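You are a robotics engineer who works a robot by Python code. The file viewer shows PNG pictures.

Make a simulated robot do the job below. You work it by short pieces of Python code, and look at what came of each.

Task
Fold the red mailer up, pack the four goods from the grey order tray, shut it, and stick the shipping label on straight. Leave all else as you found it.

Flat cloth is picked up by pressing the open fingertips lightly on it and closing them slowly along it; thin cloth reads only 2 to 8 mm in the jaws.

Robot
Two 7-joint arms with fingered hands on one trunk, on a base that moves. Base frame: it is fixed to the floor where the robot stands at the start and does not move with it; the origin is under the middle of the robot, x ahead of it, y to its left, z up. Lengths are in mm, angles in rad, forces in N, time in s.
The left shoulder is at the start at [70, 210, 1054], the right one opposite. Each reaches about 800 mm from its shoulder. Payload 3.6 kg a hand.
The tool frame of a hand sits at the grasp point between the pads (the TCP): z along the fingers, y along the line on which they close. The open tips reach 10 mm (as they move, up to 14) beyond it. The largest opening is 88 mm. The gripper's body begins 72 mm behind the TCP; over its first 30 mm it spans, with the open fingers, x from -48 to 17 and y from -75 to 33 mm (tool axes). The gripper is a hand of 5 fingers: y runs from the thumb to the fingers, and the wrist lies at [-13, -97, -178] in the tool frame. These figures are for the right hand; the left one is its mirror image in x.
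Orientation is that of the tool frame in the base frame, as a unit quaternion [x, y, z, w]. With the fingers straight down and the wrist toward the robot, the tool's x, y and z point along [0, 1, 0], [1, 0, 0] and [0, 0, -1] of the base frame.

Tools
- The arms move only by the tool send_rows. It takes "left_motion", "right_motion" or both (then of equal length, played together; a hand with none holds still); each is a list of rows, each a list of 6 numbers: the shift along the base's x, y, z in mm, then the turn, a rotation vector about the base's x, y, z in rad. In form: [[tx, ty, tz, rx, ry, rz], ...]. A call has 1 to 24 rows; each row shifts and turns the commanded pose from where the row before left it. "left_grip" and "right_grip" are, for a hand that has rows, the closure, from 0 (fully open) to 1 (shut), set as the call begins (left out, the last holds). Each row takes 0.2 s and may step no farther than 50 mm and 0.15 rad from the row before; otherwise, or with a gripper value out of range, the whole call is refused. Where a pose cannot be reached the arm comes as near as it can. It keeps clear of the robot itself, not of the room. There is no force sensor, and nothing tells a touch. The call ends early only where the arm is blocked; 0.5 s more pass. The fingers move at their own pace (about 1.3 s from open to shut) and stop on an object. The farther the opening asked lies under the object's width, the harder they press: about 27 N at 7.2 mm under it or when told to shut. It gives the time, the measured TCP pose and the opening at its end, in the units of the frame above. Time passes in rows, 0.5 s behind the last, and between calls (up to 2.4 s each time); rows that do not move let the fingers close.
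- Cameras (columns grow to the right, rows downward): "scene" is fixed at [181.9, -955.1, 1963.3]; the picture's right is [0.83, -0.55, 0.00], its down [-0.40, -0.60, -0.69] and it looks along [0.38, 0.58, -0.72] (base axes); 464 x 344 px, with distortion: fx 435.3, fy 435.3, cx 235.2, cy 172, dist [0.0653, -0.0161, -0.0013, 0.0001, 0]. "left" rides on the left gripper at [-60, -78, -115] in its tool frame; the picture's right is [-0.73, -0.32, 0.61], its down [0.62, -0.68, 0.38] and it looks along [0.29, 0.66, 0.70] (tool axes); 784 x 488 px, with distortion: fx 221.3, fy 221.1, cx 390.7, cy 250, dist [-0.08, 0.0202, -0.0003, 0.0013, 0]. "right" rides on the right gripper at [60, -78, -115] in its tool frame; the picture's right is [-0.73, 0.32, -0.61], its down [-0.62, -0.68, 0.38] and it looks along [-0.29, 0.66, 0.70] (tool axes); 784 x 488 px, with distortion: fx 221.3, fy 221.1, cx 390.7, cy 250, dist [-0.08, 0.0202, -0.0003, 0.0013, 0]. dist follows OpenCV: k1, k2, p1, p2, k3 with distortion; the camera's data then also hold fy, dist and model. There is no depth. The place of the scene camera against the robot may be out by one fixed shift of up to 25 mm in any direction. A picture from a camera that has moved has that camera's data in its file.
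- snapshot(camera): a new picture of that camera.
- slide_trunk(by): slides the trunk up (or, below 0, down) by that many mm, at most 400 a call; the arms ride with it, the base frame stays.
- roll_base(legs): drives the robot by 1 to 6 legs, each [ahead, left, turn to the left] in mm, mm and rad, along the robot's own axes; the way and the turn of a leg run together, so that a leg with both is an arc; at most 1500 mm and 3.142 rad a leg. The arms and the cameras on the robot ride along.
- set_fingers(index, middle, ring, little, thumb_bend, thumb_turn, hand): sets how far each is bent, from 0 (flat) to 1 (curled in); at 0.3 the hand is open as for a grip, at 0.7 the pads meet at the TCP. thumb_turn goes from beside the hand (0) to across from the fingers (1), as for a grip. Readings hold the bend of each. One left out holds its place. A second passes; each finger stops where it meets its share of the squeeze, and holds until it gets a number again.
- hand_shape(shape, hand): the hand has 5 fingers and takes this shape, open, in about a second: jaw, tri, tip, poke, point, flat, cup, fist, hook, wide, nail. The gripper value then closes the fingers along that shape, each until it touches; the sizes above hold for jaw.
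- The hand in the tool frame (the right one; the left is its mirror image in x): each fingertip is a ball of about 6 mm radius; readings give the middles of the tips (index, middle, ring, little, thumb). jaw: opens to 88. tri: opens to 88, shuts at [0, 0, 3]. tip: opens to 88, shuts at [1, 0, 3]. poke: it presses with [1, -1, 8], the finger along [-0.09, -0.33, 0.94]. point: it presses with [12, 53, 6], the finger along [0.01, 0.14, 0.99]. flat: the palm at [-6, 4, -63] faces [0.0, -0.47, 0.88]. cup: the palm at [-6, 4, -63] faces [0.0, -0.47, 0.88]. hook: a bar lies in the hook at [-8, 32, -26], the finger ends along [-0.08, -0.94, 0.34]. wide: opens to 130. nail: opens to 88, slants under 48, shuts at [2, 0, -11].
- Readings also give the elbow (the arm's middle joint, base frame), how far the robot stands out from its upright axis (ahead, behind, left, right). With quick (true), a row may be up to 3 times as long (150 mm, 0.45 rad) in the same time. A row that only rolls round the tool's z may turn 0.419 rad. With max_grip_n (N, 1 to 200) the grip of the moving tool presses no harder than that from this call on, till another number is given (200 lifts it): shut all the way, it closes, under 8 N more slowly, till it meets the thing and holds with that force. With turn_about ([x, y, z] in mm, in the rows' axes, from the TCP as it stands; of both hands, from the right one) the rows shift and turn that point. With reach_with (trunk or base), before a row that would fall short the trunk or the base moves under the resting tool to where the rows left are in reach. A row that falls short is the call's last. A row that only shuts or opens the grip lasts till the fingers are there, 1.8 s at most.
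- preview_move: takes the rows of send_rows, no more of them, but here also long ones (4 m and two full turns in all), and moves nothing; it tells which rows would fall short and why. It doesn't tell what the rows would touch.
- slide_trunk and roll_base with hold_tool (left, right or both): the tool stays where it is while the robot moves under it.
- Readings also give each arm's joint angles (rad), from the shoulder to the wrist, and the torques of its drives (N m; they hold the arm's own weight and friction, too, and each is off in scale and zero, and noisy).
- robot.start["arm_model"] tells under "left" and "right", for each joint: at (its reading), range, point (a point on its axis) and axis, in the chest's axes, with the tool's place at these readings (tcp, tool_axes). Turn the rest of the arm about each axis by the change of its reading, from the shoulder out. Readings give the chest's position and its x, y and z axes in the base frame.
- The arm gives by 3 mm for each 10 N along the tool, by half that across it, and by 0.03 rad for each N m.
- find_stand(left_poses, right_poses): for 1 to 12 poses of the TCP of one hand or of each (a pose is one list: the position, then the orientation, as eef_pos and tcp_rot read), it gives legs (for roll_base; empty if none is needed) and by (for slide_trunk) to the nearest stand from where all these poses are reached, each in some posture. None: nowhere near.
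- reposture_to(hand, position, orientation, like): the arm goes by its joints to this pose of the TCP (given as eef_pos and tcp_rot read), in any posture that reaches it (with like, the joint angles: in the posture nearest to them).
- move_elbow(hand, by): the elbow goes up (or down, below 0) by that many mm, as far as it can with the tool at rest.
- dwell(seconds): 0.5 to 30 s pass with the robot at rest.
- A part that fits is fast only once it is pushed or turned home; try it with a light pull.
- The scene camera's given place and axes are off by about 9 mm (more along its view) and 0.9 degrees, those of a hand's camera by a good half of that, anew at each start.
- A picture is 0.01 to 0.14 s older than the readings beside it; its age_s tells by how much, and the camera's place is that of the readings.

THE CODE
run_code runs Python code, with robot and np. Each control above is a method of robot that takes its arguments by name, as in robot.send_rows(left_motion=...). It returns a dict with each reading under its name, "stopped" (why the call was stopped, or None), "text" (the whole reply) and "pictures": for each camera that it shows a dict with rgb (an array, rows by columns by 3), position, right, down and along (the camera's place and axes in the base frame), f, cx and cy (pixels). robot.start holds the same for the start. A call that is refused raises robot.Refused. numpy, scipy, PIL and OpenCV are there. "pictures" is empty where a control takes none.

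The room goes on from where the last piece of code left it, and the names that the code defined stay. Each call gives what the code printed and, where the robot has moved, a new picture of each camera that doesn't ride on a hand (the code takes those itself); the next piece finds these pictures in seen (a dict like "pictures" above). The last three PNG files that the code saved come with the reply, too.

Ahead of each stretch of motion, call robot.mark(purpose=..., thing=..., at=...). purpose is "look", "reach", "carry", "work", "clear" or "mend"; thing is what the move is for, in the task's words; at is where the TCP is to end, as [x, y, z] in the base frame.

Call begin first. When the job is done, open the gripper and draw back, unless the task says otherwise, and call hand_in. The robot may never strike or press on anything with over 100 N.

Request:
begin()

```text
The code runs in /workdir/runs/start0.
clock: 0.0
left_eef_pos: [377.7, 426.1, 976.4]
left_tcp_rot: [0.708, 0.707, -0.001, 0.0]
left_opening: 87.5
left_shape: jaw
left_bend: [0.3, 0.3, 0.3, 0.3, 0.3, 0.97]
left_fingertips: [[-5.0, 49.2, 2.1], [9.3, 50.5, 2.5], [22.5, 49.7, -0.1], [35.8, 48.5, -16.1], [-0.9, -49.8, 0.8]]
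left_joint angles: [-1.045, 1.311, 1.511, 2.194, 1.494, -1.41, 0.368]
left_joint torques: [2.87, 5.41, 5.69, -0.75, -0.04, 0.5, 0.02]
left_elbow: [28.3, 514.9, 1026.4]
right_eef_pos: [415.0, -296.0, 984.9]
right_tcp_rot: [0.707, 0.707, -0.001, -0.001]
right_opening: 87.6
right_shape: jaw
right_bend: [0.3, 0.3, 0.3, 0.3, 0.3, 0.97]
right_fingertips: [[4.5, 49.0, 1.9], [-8.9, 50.2, 3.8], [-23.2, 49.7, 0.4], [-35.5, 48.8, -16.5], [-0.5, -50.4, 0.3]]
right_joint angles: [0.047, 1.887, 0.239, 2.339, 1.496, -1.117, 0.916]
right_joint torques: [5.48, 7.61, 4.97, -2.07, -0.17, 0.5, -0.09]
right_elbow: [92.2, -500.3, 1155.7]
trunk travel left (down, up): [-590.0, 350.0]
robot x, y, heading: [-0.8, -1.1, 0.002]
stands out: [479.0, 267.0, 575.0, 575.0]
chest position: [0.9, 0.1, 1053.5]
chest axes: [[1.0, 0.0, -0.0012], [0.0, 1.0, -0.0003], [0.0012, 0.0003, 1.0]]
at 0 s; pictures: scene
```

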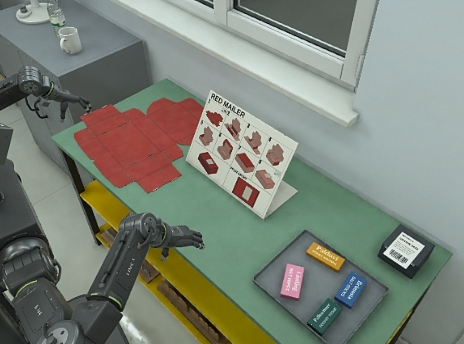

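```python
from PIL import Image
import cv2, json
print(robot.start.keys())
for k,v in robot.start.items():
    if k not in('pictures','text'): print(k, v)
P={}
for c in ['scene','left','right']:
    r=robot.snapshot(camera=c)
    p=r['pictures'][c]; P[c]=p
    print(c,{k:v for k,v in p.items() if k!='rgb'})
Image.fromarray(P['scene']['rgb']).resize((464*3,344*3),Image.LANCZOS).save('s.png')
Image.fromarray(P['left']['rgb']).resize((784*2,488*2),Image.LANCZOS).save('l.png')
Image.fromarray(P['right']['rgb']).resize((784*2,488*2),Image.LANCZOS).save('r.png')
```

```text
dict_keys(['stopped', 'text', 'clock', 'left_eef_pos', 'left_tcp_rot', 'left_opening', 'left_shape', 'left_bend', 'left_fingertips', 'left_joint angles', 'left_joint torques', 'left_elbow', 'right_eef_pos', 'right_tcp_rot', 'right_opening', 'right_shape', 'right_bend', 'right_fingertips', 'right_joint angles', 'right_joint torques', 'right_elbow', 'trunk travel left (down, up)', 'robot x, y, heading', 'stands out', 'chest position', 'chest axes', 'pictures', 'arm_model'])
stopped None
clock 0.0
left_eef_pos [377.7, 426.1, 976.4]
left_tcp_rot [0.708, 0.707, -0.001, 0.0]
left_opening 87.5
left_shape jaw
left_bend [0.3, 0.3, 0.3, 0.3, 0.3, 0.97]
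left_fingertips [[-5.0, 49.2, 2.1], [9.3, 50.5, 2.5], [22.5, 49.7, -0.1], [35.8, 48.5, -16.1], [-0.9, -49.8, 0.8]]
left_joint angles [-1.045, 1.311, 1.511, 2.194, 1.494, -1.41, 0.368]
left_joint torques [2.87, 5.41, 5.69, -0.75, -0.04, 0.5, 0.02]
left_elbow [28.3, 514.9, 1026.4]
right_eef_pos [415.0, -296.0, 984.9]
right_tcp_rot [0.707, 0.707, -0.001, -0.001]
right_opening 87.6
right_shape jaw
right_bend [0.3, 0.3, 0.3, 0.3, 0.3, 0.97]
right_fingertips [[4.5, 49.0, 1.9], [-8.9, 50.2, 3.8], [-23.2, 49.7, 0.4], [-35.5, 48.8, -16.5], [-0.5, -50.4, 0.3]]
right_joint angles [0.047, 1.887, 0.239, 2.339, 1.496, -1.117, 0.916]
right_joint torques [5.48, 7.61, 4.97, -2.07, -0.17, 0.5, -0.09]
right_elbow [92.2, -500.3, 1155.7]
trunk travel left (down, up) [-590.0, 350.0]
robot x, y, heading [-0.8, -1.1, 0.002]
stands out [479.0, 267.0, 575.0, 575.0]
chest position [0.9, 0.1, 1053.5]
chest axes [[1.0, 0.0, -0.0012], [0.0, 1.0, -0.0003], [0.0012, 0.0003, 1.0]]
arm_model {'left': {'at': [-1.04545, 1.31127, 1.5118, 2.1937, 1.494, -1.41005, 0.36809], 'range': [[-1.15192, 2.96706], [-0.40143, 2.56563], [-2.56563, 2.56563], [0.03491, 2.51327], [-2.86234, 2.86234], [-1.41372, 1.41372], [-3.00197, 3.00197]], 'point': [[68.8, 142.0, 0.3], [68.8, 210.0, 0.3], [48.3, 298.9, -11.6], [25.8, 513.9, -26.6], [112.7, 508.0, 17.6], [277.3, 437.5, 102.3], [310.4, 437.5, 58.4]], 'axis': [[0.0, -1.0, -0.0003], [0.5025, 0.0003, -0.8646], [0.2219, -0.9665, 0.1287], [0.4523, -0.0149, -0.8917], [-0.8311, 0.3558, -0.4275], [-0.288, -0.9328, -0.2165], [-0.6027, 0.0009, 0.798]], 'slides': [False, False, False, False, False, False, False], 'tcp': [374.3, 424.7, -75.5], 'tool_axes': [[0.0009, 1.0, -0.0004], [1.0, -0.0009, 0.0011], [0.0011, -0.0004, -1.0]]}, 'right': {'at': [0.04747, 1.88618, 0.23824, 2.33839, 1.49645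, -1.11701, 0.91595], 'range': [[-1.15192, 2.96706], [-0.40143, 2.56563], [-2.56563, 2.56563], [0.03491, 2.51327], [-2.86234, 2.86234], [-1.41372, 1.41372], [-3.00197, 3.00197]], 'point': [[68.8, -142.7, 0.2], [68.8, -210.6, 0.2], [67.4, -298.1, 28.6], [92.1, -500.2, 103.0], [176.5, -452.2, 113.2], [315.3, -311.0, 109.3], [348.5, -311.0, 65.4]], 'axis': [[0.0, -1.0, -0.0003], [-0.9988, 0.0, -0.0487], [-0.0151, -0.9508, 0.3095], [-0.2807, 0.3012, 0.9113], [0.7011, 0.7128, -0.0196], [0.6328, -0.6093, 0.4778], [0.6027, 0.0003, -0.7979]], 'slides': [False, False, False, False, False, False, False], 'tcp': [412.4, -298.4, -68.4], 'tool_axes': [[0.0, 1.0, 0.0004], [1.0, 0.0, 0.0011], [0.0011, 0.0004, -1.0]]}}
scene {'position': array([ 181.9, -955.1, 1963.3]), 'right': array([ 0.8338, -0.5521,  0.    ]), 'down': array([-0.3971, -0.5997, -0.6947]), 'along': array([ 0.3835,  0.5793, -0.7193]), 'f': 435.3, 'cx': 235.2, 'cy': 172.0, 'fy': 435.3, 'dist': array([ 0.0653, -0.0161, -0.0013,  0.0001,  0.    ]), 'model': 'radial', 'age_s': 0.096}
left {'position': array([ 298.3,  365.8, 1091.6]), 'right': array([-0.3244, -0.7259, -0.6065]), 'down': array([-0.6823,  0.6237, -0.3816]), 'along': array([ 0.6552,  0.29  , -0.6975]), 'f': 221.3, 'cx': 390.7, 'cy': 250.0, 'fy': 221.1, 'dist': array([-0.08  ,  0.0202, -0.0003,  0.0013,  0.    ]), 'model': 'radial', 'age_s': 0.04}
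right {'position': array([ 337.2, -238.5, 1099.5]), 'right': array([ 0.3236, -0.7264,  0.6065]), 'down': array([-0.6823, -0.6232, -0.3823]), 'along': array([ 0.6556, -0.2901, -0.6972]), 'f': 221.3, 'cx': 390.7, 'cy': 250.0, 'fy': 221.1, 'dist': array([-0.08  ,  0.0202, -0.0003,  0.0013,  0.    ]), 'model': 'radial', 'age_s': 0.026}
at 0 s; pictures: s.png, l.png, r.png
```

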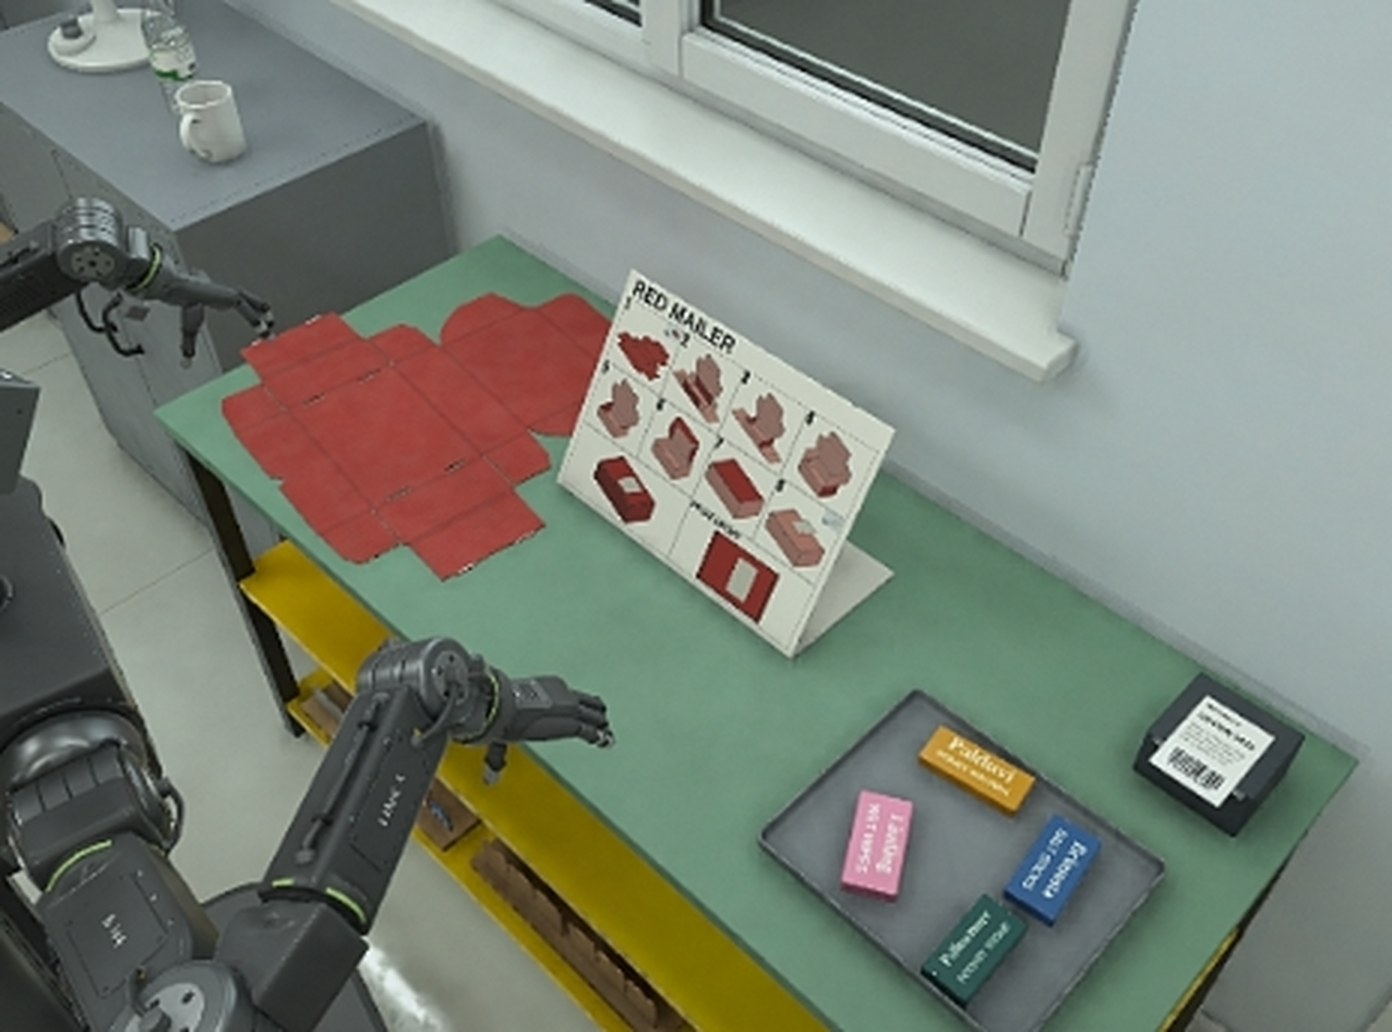

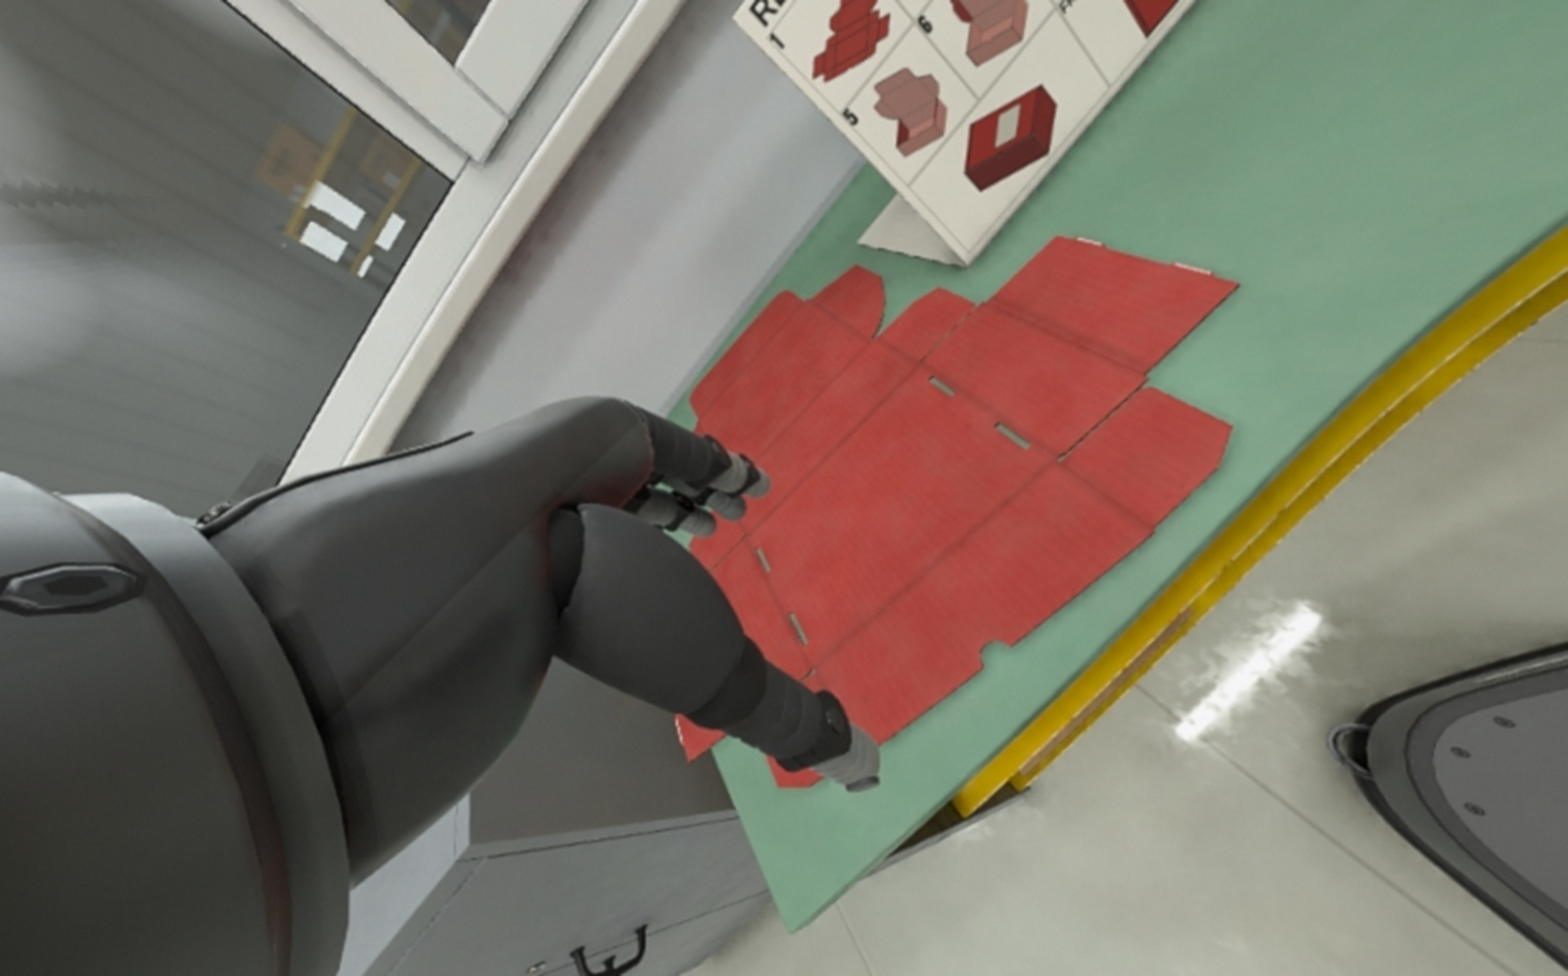

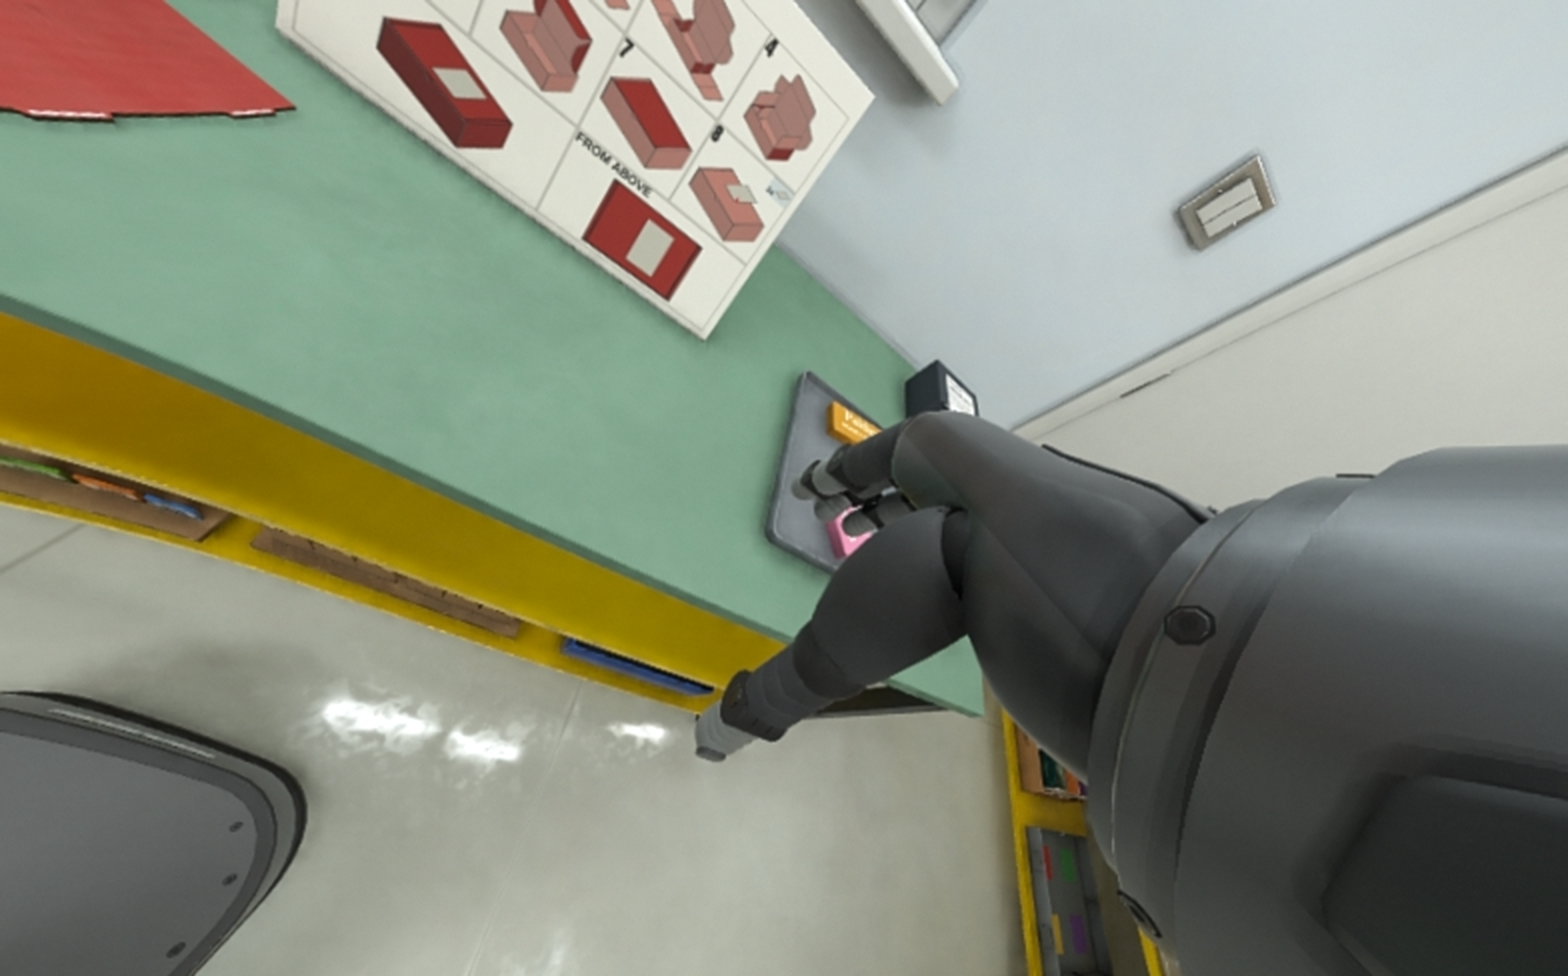

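```python
from scipy.spatial.transform import Rotation as Rot
def K_(p): return np.array([[p['f'],0,p['cx']],[0,p.get('fy',p['f']),p['cy']],[0,0,1.]])
def R_(p): return np.array([p['right'],p['down'],p['along']],float)
def proj(p,X):
    X=np.atleast_2d(np.array(X,float))
    c=(X-p['position'])@R_(p).T
    x=c[:,0]/c[:,2]; y=c[:,1]/c[:,2]
    k1,k2,p1,p2,k3=p['dist']; r2=x*x+y*y
    rad=1+k1*r2+k2*r2*r2+k3*r2**3
    xd=x*rad+2*p1*x*y+p2*(r2+2*x*x); yd=y*rad+p1*(r2+2*y*y)+2*p2*x*y
    uv=np.c_[xd*p['f']+p['cx'],yd*p.get('fy',p['f'])+p['cy']]
    uv[c[:,2]<=0]=-1e4
    return uv
def ray(p,uv):
    uv=np.atleast_2d(np.array(uv,float))
    n=cv2.undistortPointsIter(uv.reshape(-1,1,2),K_(p),np.array(p['dist'],float),None,None,(cv2.TERM_CRITERIA_COUNT|cv2.TERM_CRITERIA_EPS,100,1e-9)).reshape(-1,2)
    d=np.c_[n,np.ones(len(n))]@R_(p)
    return d/np.linalg.norm(d,axis=1)[:,None]
def onz(p,uv,z):
    d=ray(p,uv); t=(z-p['position'][2])/d[:,2]
    return p['position']+d*t[:,None]
def tri(obs):
    A=np.zeros((3,3));b=np.zeros(3)
    for p,uv in obs:
        d=ray(p,uv)[0]; M=np.eye(3)-np.outer(d,d); A+=M; b+=M@p['position']
    X=np.linalg.solve(A,b)
    res=[np.linalg.norm(np.cross(X-p['position'],ray(p,uv)[0])) for p,uv in obs]
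    return X,np.round(res,1)
def snap(c,n=1):
    acc=None
    for i in range(n):
        p=robot.snapshot(camera=c)['pictures'][c]
        acc=p['rgb'].astype(float) if acc is None else acc+p['rgb']
    p=dict(p); p['rgb']=(acc/n).astype(np.uint8); return p
def crop(p,box,s,name=None):
    im=Image.fromarray(p['rgb']).crop(box); im=im.resize((im.width*s,im.height*s),Image.BICUBIC)
    if name: im.save(name)
    return im
def plane_view(p,O,U,V,w,h,s):
    # O origin, U,V unit axes; w,h mm, s px/mm
    uu,vv=np.meshgrid(np.arange(int(w*s))/s,np.arange(int(h*s))/s)
    X=np.array(O,float)+uu.reshape(-1,1)*np.array(U,float)+vv.reshape(-1,1)*np.array(V,float)
    uv=proj(p,X).astype(np.float32)
    return cv2.remap(p['rgb'],uv[:,0].reshape(uu.shape),uv[:,1].reshape(uu.shape),cv2.INTER_CUBIC)
def top(p,z,x0,x1,y0,y1,s,grid=50,name=None):
    im=plane_view(p,[x1,y1,z],[0,-1,0],[-1,0,0],y1-y0,x1-x0,s).copy()
    if grid:
        for x in range(int(np.ceil(x0/grid))*grid,int(x1)+1,grid):
            r=int((x1-x)*s); cv2.line(im,(0,r),(12,r),(255,255,0),1); cv2.putText(im,str(x),(14,r+4),0,0.4,(255,255,0),1)
            for y in range(int(np.ceil(y0/grid))*grid,int(y1)+1,grid):
                cv2.drawMarker(im,(int((y1-y)*s),r),(255,255,0),cv2.MARKER_CROSS,5,1)
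        for y in range(int(np.ceil(y0/grid))*grid,int(y1)+1,grid):
            c=int((y1-y)*s); cv2.putText(im,str(y),(c-12,12),0,0.4,(255,255,0),1)
    if name: Image.fromarray(im).save(name)
    return im
S0=snap('scene',6); L0=snap('left',4); R0=snap('right',4)
crop(S0,(180,80,310,225),8,'a.png')
crop(R0,(130,0,450,180),5,'b.png')
crop(L0,(330,100,630,410),4,'c.png')
```

```text
at 0 s; pictures: a.png, b.png, c.png
```

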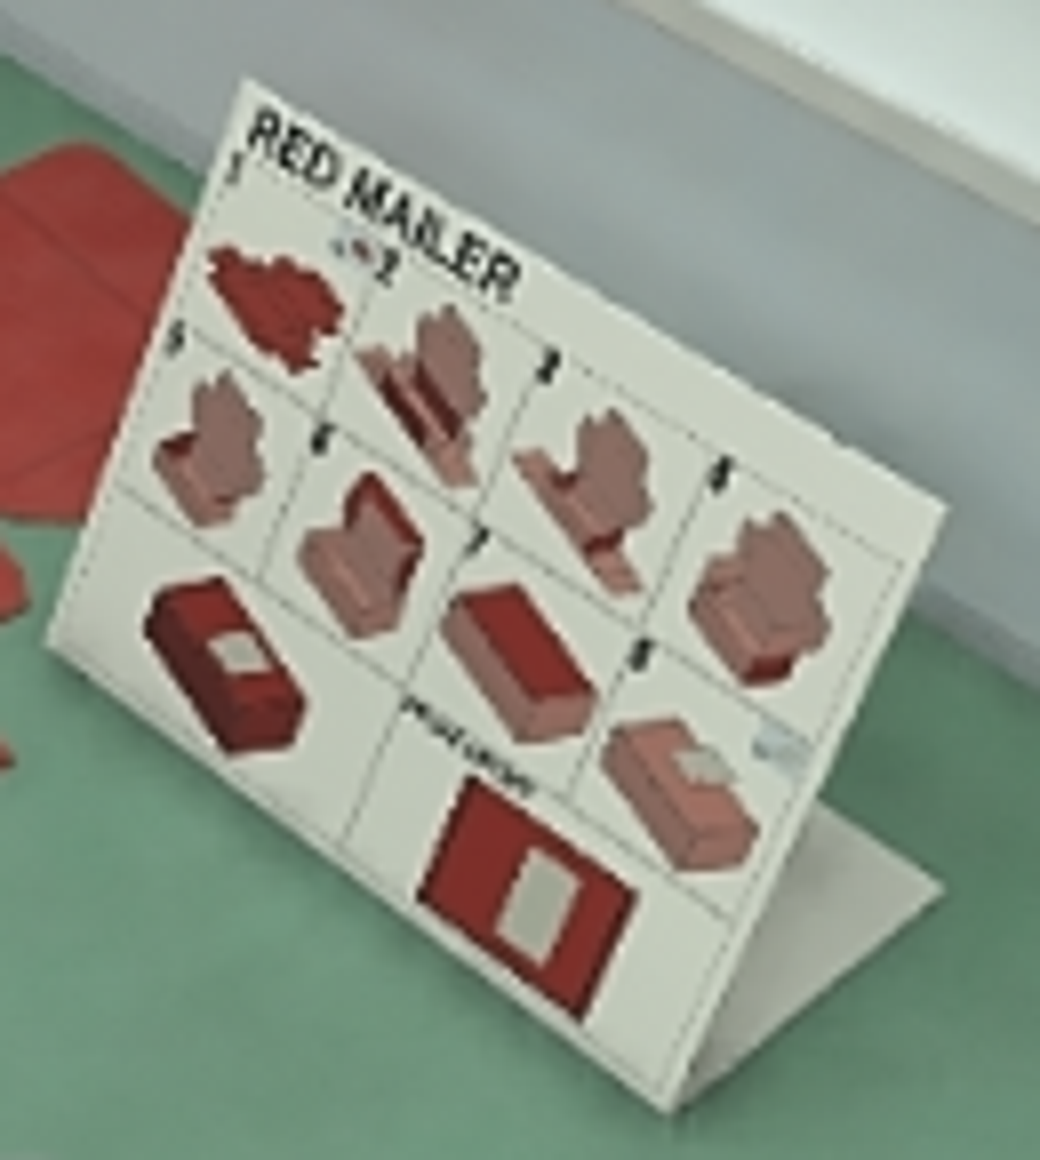

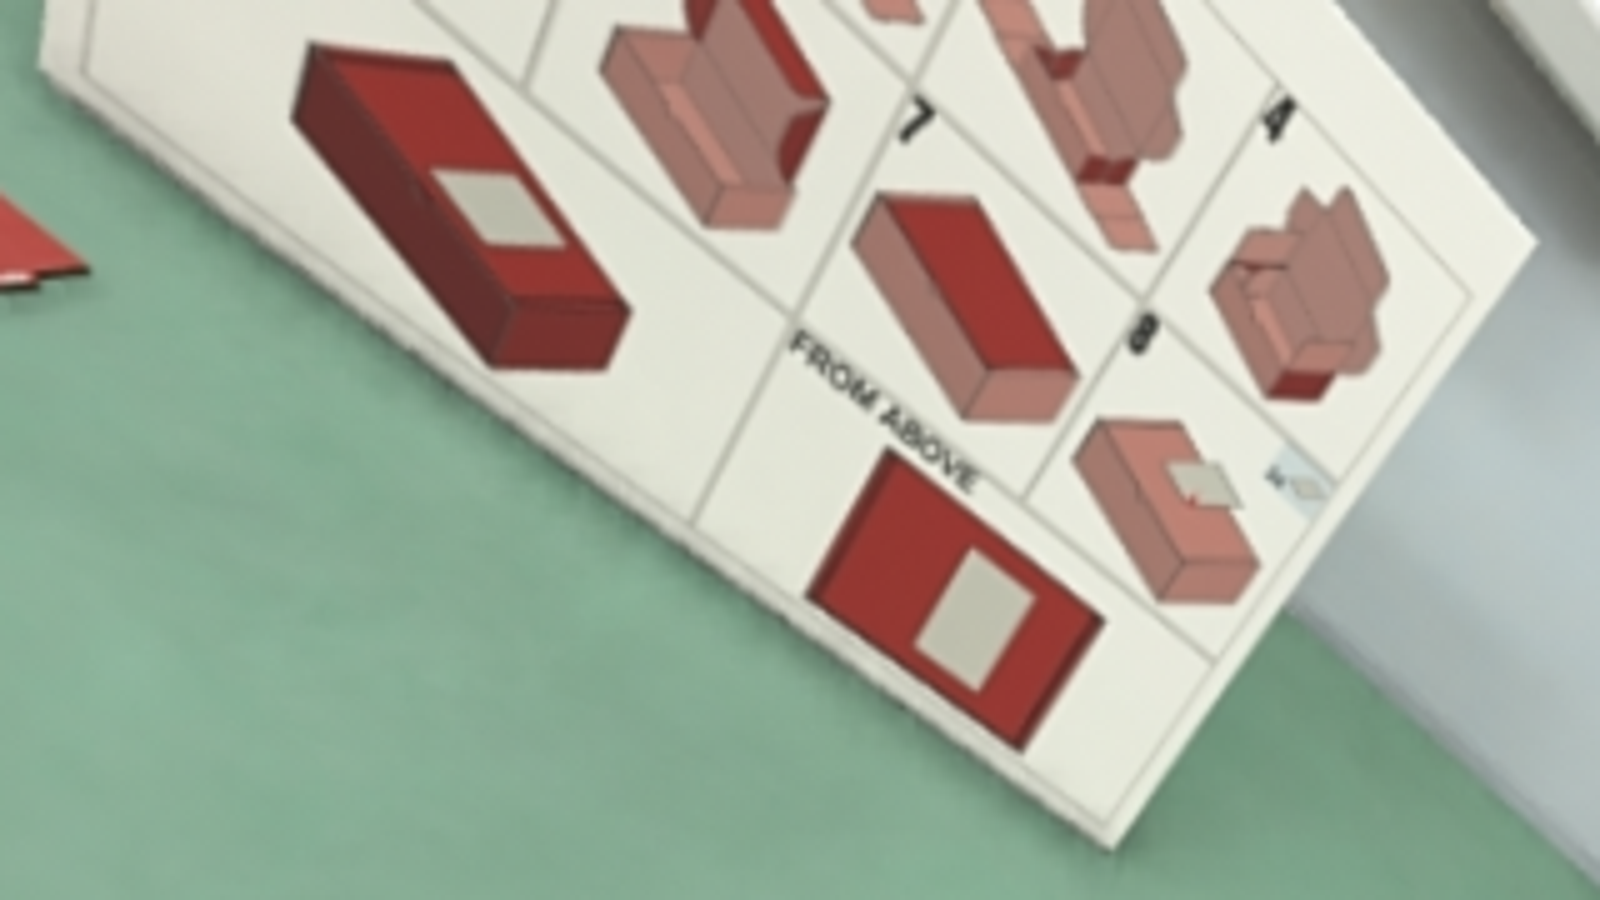

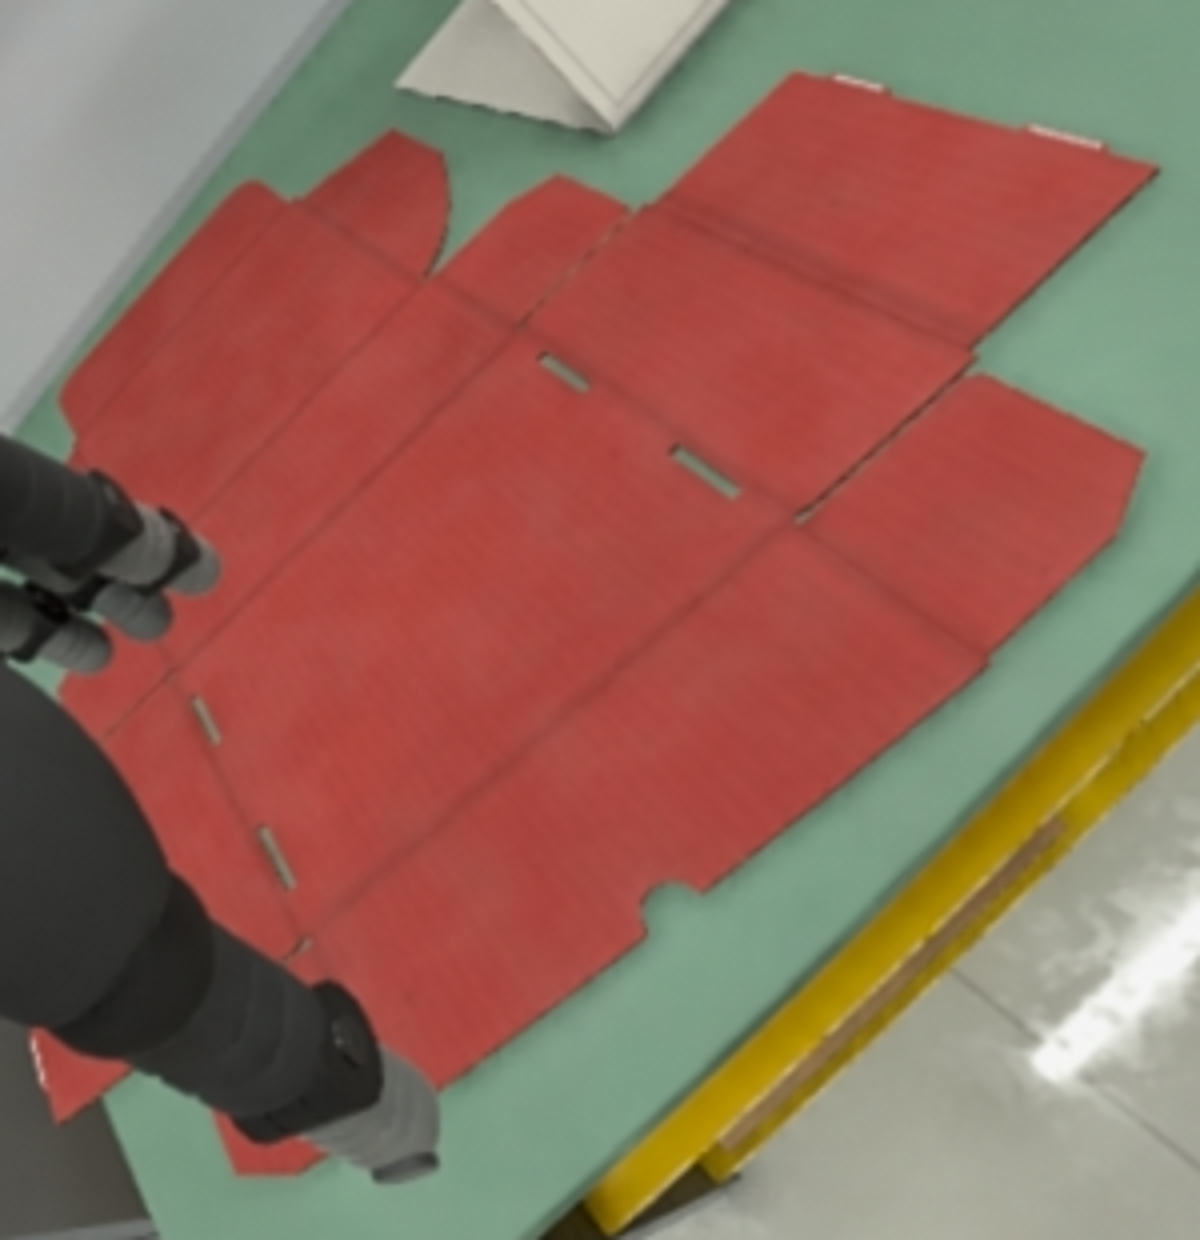

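```python
def c2p(box,s,u,v): return [box[0]+(u+0.5)/s-0.5, box[1]+(v+0.5)/s-0.5]
Lc=lambda u,v:c2p((330,100),4,u,v); Rc=lambda u,v:c2p((130,0),5,u,v); Sc=lambda u,v:c2p((0,0),3,u,v); S8=lambda u,v:c2p((180,80),8,u,v)
print('tip front right inner',tri([(L0,Lc(1160,168)),(R0,Rc(90,268)),(S0,Sc(443,580))]), tri([(L0,Lc(1160,168)),(R0,Rc(90,268))]))
print('card BL',tri([(L0,Lc(612,131)),(R0,Rc(40,68)),(S0,S8(48,643))]),tri([(L0,Lc(612,131)),(R0,Rc(40,68))]))
print('card BR',tri([(R0,Rc(1113,851)),(S0,S8(672,1112))]))
print('card TR',tri([(R0,Rc(1537,242)),(S0,S8(945,505))]))
print('card TL',tri([(L0,[734/2,17/2]),(S0,S8(246,77))]))
print('table FL',tri([(L0,[792/2,932/2]),(S0,Sc(154,410))]))
print('base FR corner',tri([(L0,Lc(800,520)),(S0,Sc(375,508))]))
print('base BR corner',tri([(L0,Lc(524,325)),(S0,Sc(483,455))]))
crop(S0,(60,85,220,205),8,'a.png')
crop(S0,(240,215,464,344),6,'b.png')
```

```text
tip front right inner (array([525.57002002,  98.23522169, 774.10084112]), array([47.5, 76.4, 32.2])) (array([546.71109243, 100.3590804 , 770.63929055]), array([61.1, 61.1]))
card BL (array([698.18338675, 201.03119769, 752.36961737]), array([ 2.9, 12.6, 13.1])) (array([688.71619871, 205.79487426, 762.11272128]), array([1.5, 1.5]))
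card BR (array([ 799.33908672, -205.73909679,  732.64234466]), array([5.9, 5.9]))
card TR (array([ 935.98303776, -178.87465623, 1011.06825846]), array([8.6, 8.6]))
card TL (array([ 852.15563784,  227.03265531, 1017.32829348]), array([10.2, 10.2]))
table FL (array([292.15707667, 663.03837524, 722.81563248]), array([16.8, 16.8]))
base FR corner (array([477.87368715, 285.48906635, 733.89976806]), array([5.7, 5.7]))
base BR corner (array([647.99680398, 300.79051392, 737.52045891]), array([2.3, 2.3]))
at 0 s; pictures: a.png, b.png
```

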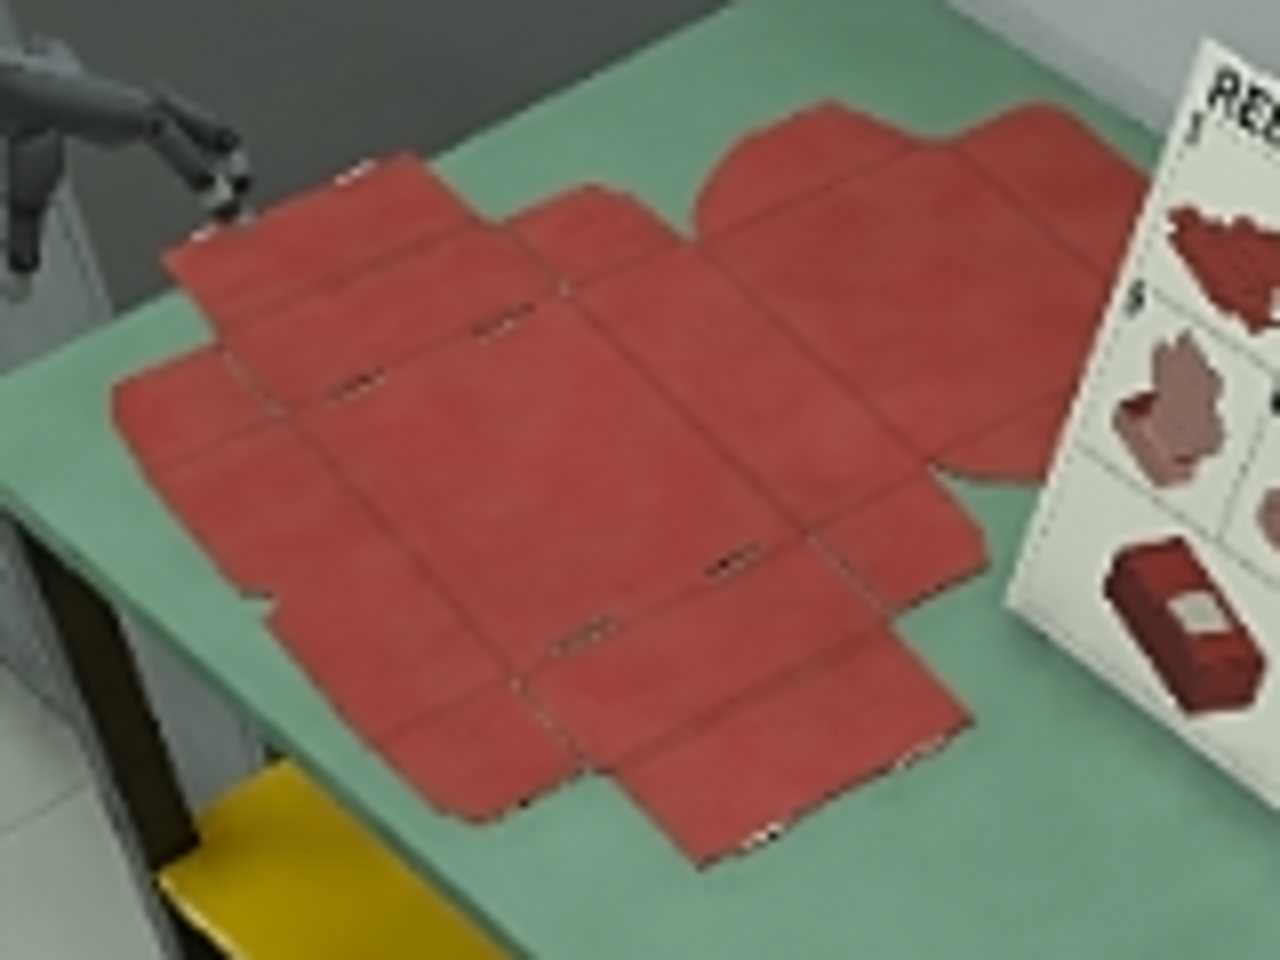

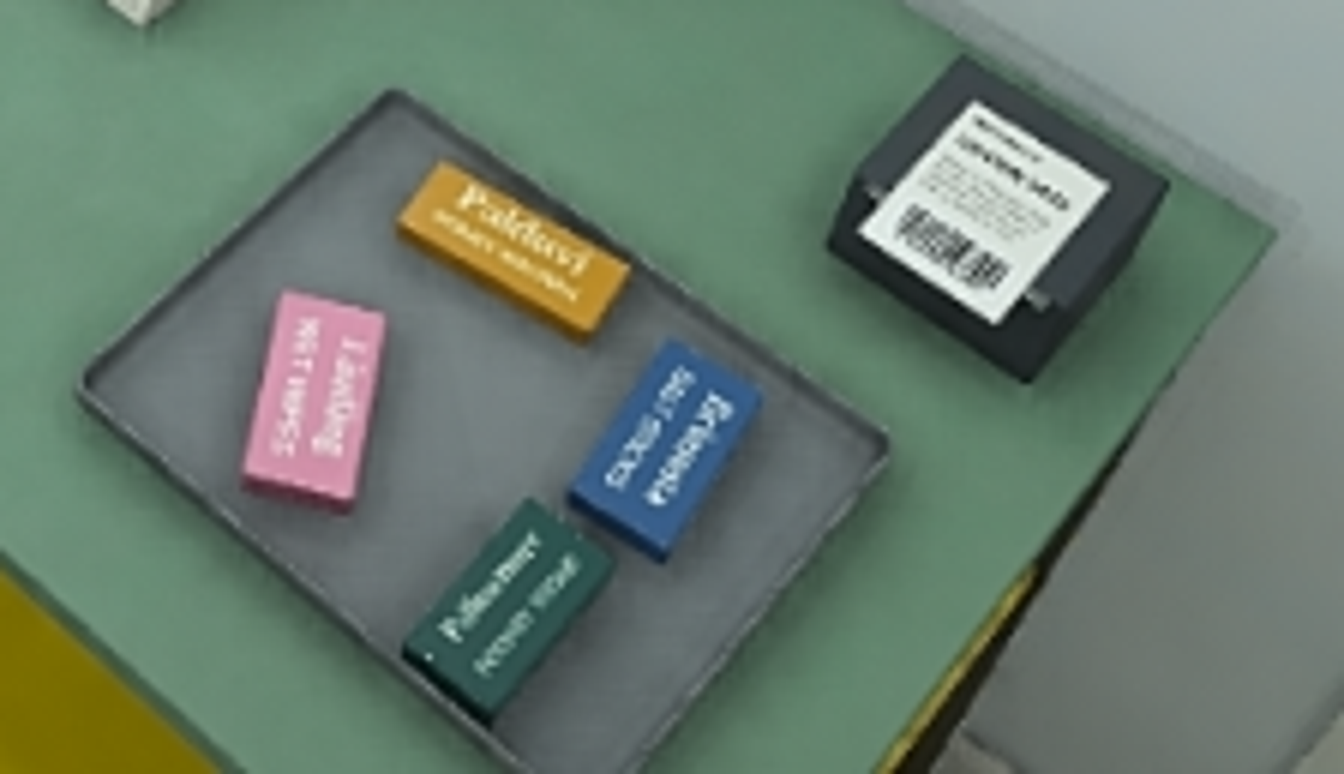

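```python
from scipy.optimize import least_squares
SA=lambda u,v:c2p((60,85),8,u,v)
L2=lambda u,v:c2p((0,0),2,u,v); R2=L2
pts={ # name: (on table?, obs)
'inRB':(1,{'L':Lc(795,70),'R':Rc(90,268),'S':SA(973,720)}),
'inRF':(1,{'L':Lc(1160,168),'S':SA(700,868)}),
'bFR':(1,{'L':Lc(800,520),'S':SA(517,682)}),
'bBR':(1,{'L':Lc(524,325),'S':SA(806,530)}),
'bFL':(1,{'L':Lc(306,940),'S':SA(281,412)}),
'bBL':(1,{'L':Lc(174,676),'S':SA(563,290)}),
'inLF':(1,{'L':Lc(57,1124),'S':SA(161,258)}),
'earFRt':(1,{'L':Lc(990,662),'S':SA(378,748)}),
'lidR':(1,{'L':Lc(430,275),'S':SA(928,462)}),
'earBR':(1,{'L':Lc(560,175),'S':SA(990,568)}),
'notchR':(1,{'L':Lc(703,894),'S':SA(265,622)}),
'tFL':(0,{'L':L2(792,932),'S':Sc(154,410)}),
'cBL':(0,{'L':Lc(612,131),'R':Rc(40,68),'S':S8(48,643)}),
'cBR':(0,{'R':Rc(1113,851),'S':S8(672,1112)}),
'cTR':(0,{'R':Rc(1537,242),'S':S8(945,505)}),
'cTL':(0,{'L':L2(734,17),'S':S8(246,77)}),
'boxTL':(0,{'L':L2(1040,85),'R':Rc(497,370),'S':S8(232,757)}),
'trayBL':(0,{'R':R2(806,371),'S':Sc(918,689)}),
'trayFL':(0,{'R':R2(768,538),'S':Sc(759,838)}),
'tFR':(0,{'R':R2(982,716)}),
}
pts.pop('tFR'); pts.pop('boxTL')
cams={'S':S0,'L':L0,'R':R0}
def adj(p,d):
    q=dict(p); Rm=Rot.from_rotvec(d[3:6]).as_matrix()
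    q['position']=np.array(p['position'])+d[:3]
    for k in('right','down','along'): q[k]=Rm@np.array(p[k])
    return q
names=list(pts)
X0=np.array([tri([(cams[c],uv) for c,uv in pts[n][1].items()])[0] for n in names])
def f(x):
    cs={c:adj(cams[c],x[6*i:6*i+6]) for i,c in enumerate('SLR')}
    zt=x[18]; X=x[19:].reshape(-1,3); r=[]
    for i,n in enumerate(names):
        for c,uv in pts[n][1].items(): r+=list((proj(cs[c],X[i])[0]-uv)/0.6)
        if pts[n][0]: r.append((X[i,2]-zt)/1.)
    r+=list(x[0:3]/12)+list(x[3:6]/0.009)+list(x[6:9]/3)+list(x[9:12]/0.005)+list(x[12:15]/3)+list(x[15:18]/0.005)
    return np.array(r)
s=least_squares(f,np.r_[np.zeros(18),745,X0.ravel()],loss='soft_l1')
np.set_printoptions(precision=3,suppress=True,linewidth=160)
print(s.x[:18].reshape(3,6),s.x[18],s.cost)
for n,X in zip(names,s.x[19:].reshape(-1,3)): print(n,X.round(1))
cov=np.linalg.inv(s.jac.T@s.jac); print('sd z',np.sqrt(cov[18,18]))
dS=s.x[:6]; dL=s.x[6:12]; dR=s.x[12:18]; ZT=s.x[18]
S0a=adj(S0,dS); L0a=adj(L0,dL); R0a=adj(R0,dR)
top(L0a,ZT,300,1000,50,750,1.7,name='a.png');top(S0a,ZT,250,1150,-850,750,1.0,grid=100,name='b.png');
```

```text
[[-6.936 -0.83  15.032  0.007  0.003  0.008]
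 [ 1.124 -1.044 -1.811 -0.     0.001 -0.001]
 [-0.695  1.106  1.018  0.002  0.     0.001]] 762.8621931653731 6.803146987796306
inRB [633.6 142.7 762.8]
inRF [481.2 128.6 763. ]
bFR [457.5 290.7 762.6]
bBR [623.4 305.5 763.2]
bFL [434.4 541.5 763. ]
bBL [598.2 556.4 762.8]
inLF [426.3 704.2 762.8]
earFRt [381.9 285.1 762.7]
lidR [699.9 318.3 763.2]
earBR [690.1 237.  762.5]
notchR [370.3 397.5 762.7]
tFL [281.  630.3 770.8]
cBL [685.2 206.3 764.2]
cBR [ 776.6 -201.6  755.9]
cTR [ 923.  -171.3 1019.2]
cTL [ 832.9  236.6 1026.3]
trayBL [ 865.3 -324.9  766.1]
trayFL [ 604.2 -381.8  759.8]
sd z 4.050110298802533
at 0 s; pictures: a.png, b.png
```

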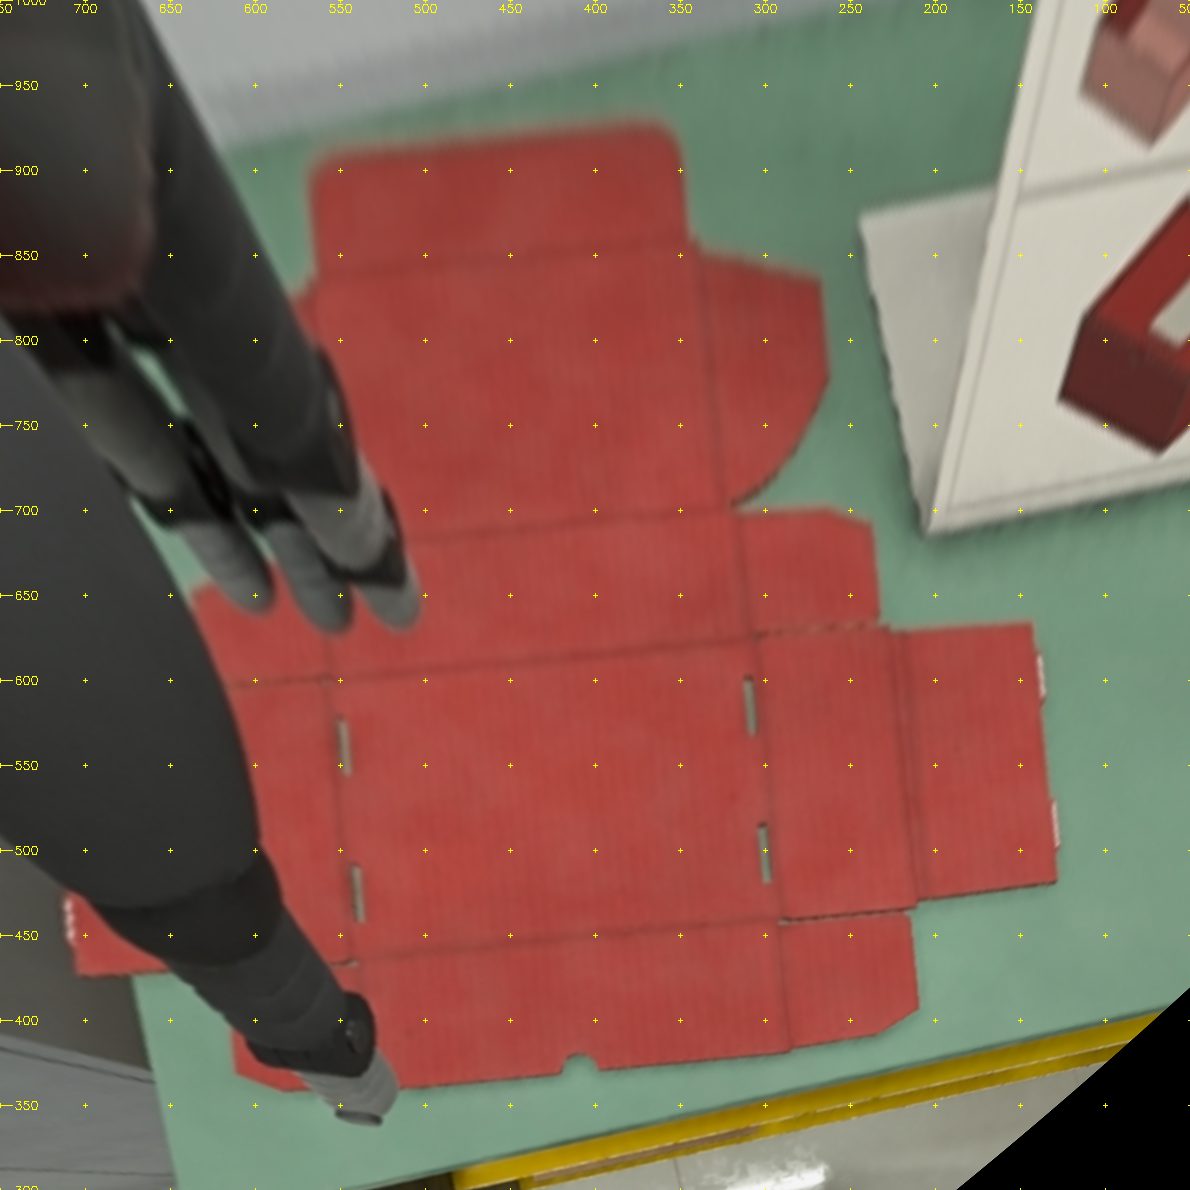

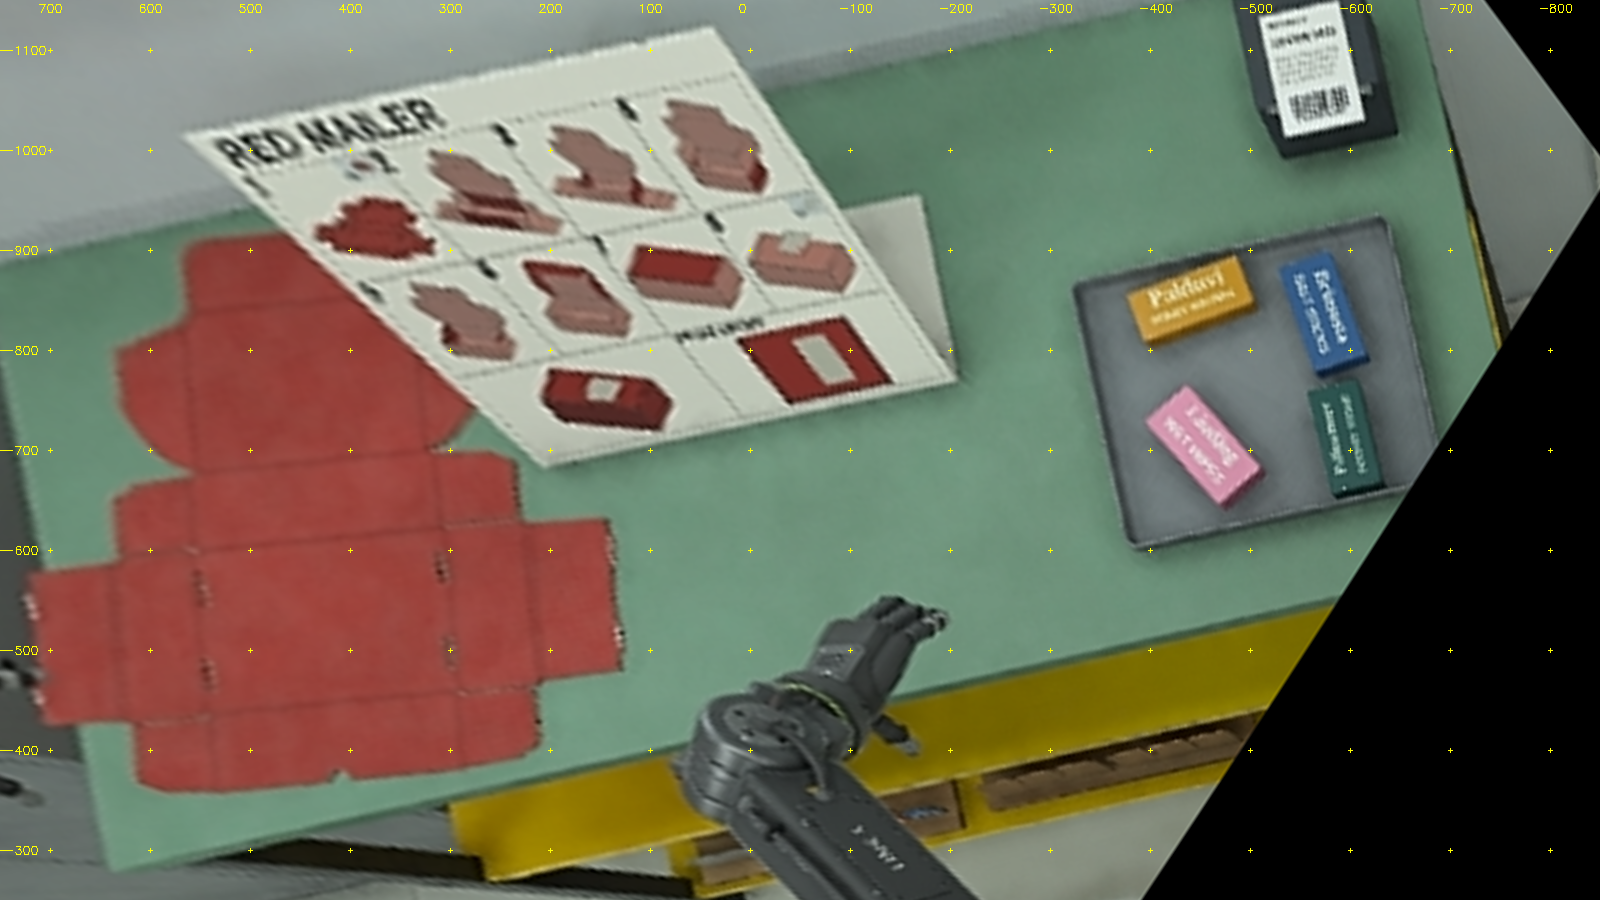

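```python
a=crop(L0,(300,190,460,410),5); b=crop(R0,(330,190,490,410),5)
im=Image.new('RGB',(1600,1100)); im.paste(a,(0,0)); im.paste(b,(800,0)); im.save('a.png')
for z in (0,100,200,300):
    print(z,onz(L0a,[L2(1335,745),L2(1365,712),L2(1380,790),L2(1560,645)],z).round(0).tolist(), onz(R0a,[R2(305,800),R2(270,765),R2(10,692),R2(240,940)],z).round(0).tolist())
print([m for m in dir(robot) if not m.startswith('_')])
print(onz(S0a,[Sc(154,410),Sc(500,234),Sc(1357,762),Sc(800,1025)],ZT-2).round(0))
crop(S0,(0,0,200,150),7,'b.png')
crop(R0,(0,20,170,80),9,'c.png')
```

```text
0 [[179.0, 168.0, 0.0], [199.0, 105.0, 0.0], [124.0, 175.0, 0.0], [204.0, -96.0, 0.0]] [[187.0, -167.0, 0.0], [208.0, -93.0, 0.0], [201.0, 183.0, 0.0], [48.0, -235.0, 0.0]]
100 [[190.0, 186.0, 100.0], [209.0, 129.0, 100.0], [140.0, 192.0, 100.0], [213.0, -54.0, 100.0]] [[200.0, -174.0, 100.0], [220.0, -106.0, 100.0], [214.0, 145.0, 100.0], [74.0, -235.0, 100.0]]
200 [[201.0, 204.0, 200.0], [218.0, 153.0, 200.0], [156.0, 210.0, 200.0], [222.0, -12.0, 200.0]] [[214.0, -180.0, 200.0], [231.0, -119.0, 200.0], [226.0, 106.0, 200.0], [100.0, -235.0, 200.0]]
300 [[212.0, 222.0, 300.0], [227.0, 177.0, 300.0], [172.0, 227.0, 300.0], [230.0, 30.0, 300.0]] [[228.0, -186.0, 300.0], [243.0, -133.0, 300.0], [238.0, 68.0, 300.0], [127.0, -235.0, 300.0]]
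['Refused', 'start']
[[ 282.  643.  761.]
 [ 885.  772.  761.]
 [1200. -656.  761.]
 [ 525. -564.  761.]]
at 0 s; pictures: a.png, b.png, c.png
```

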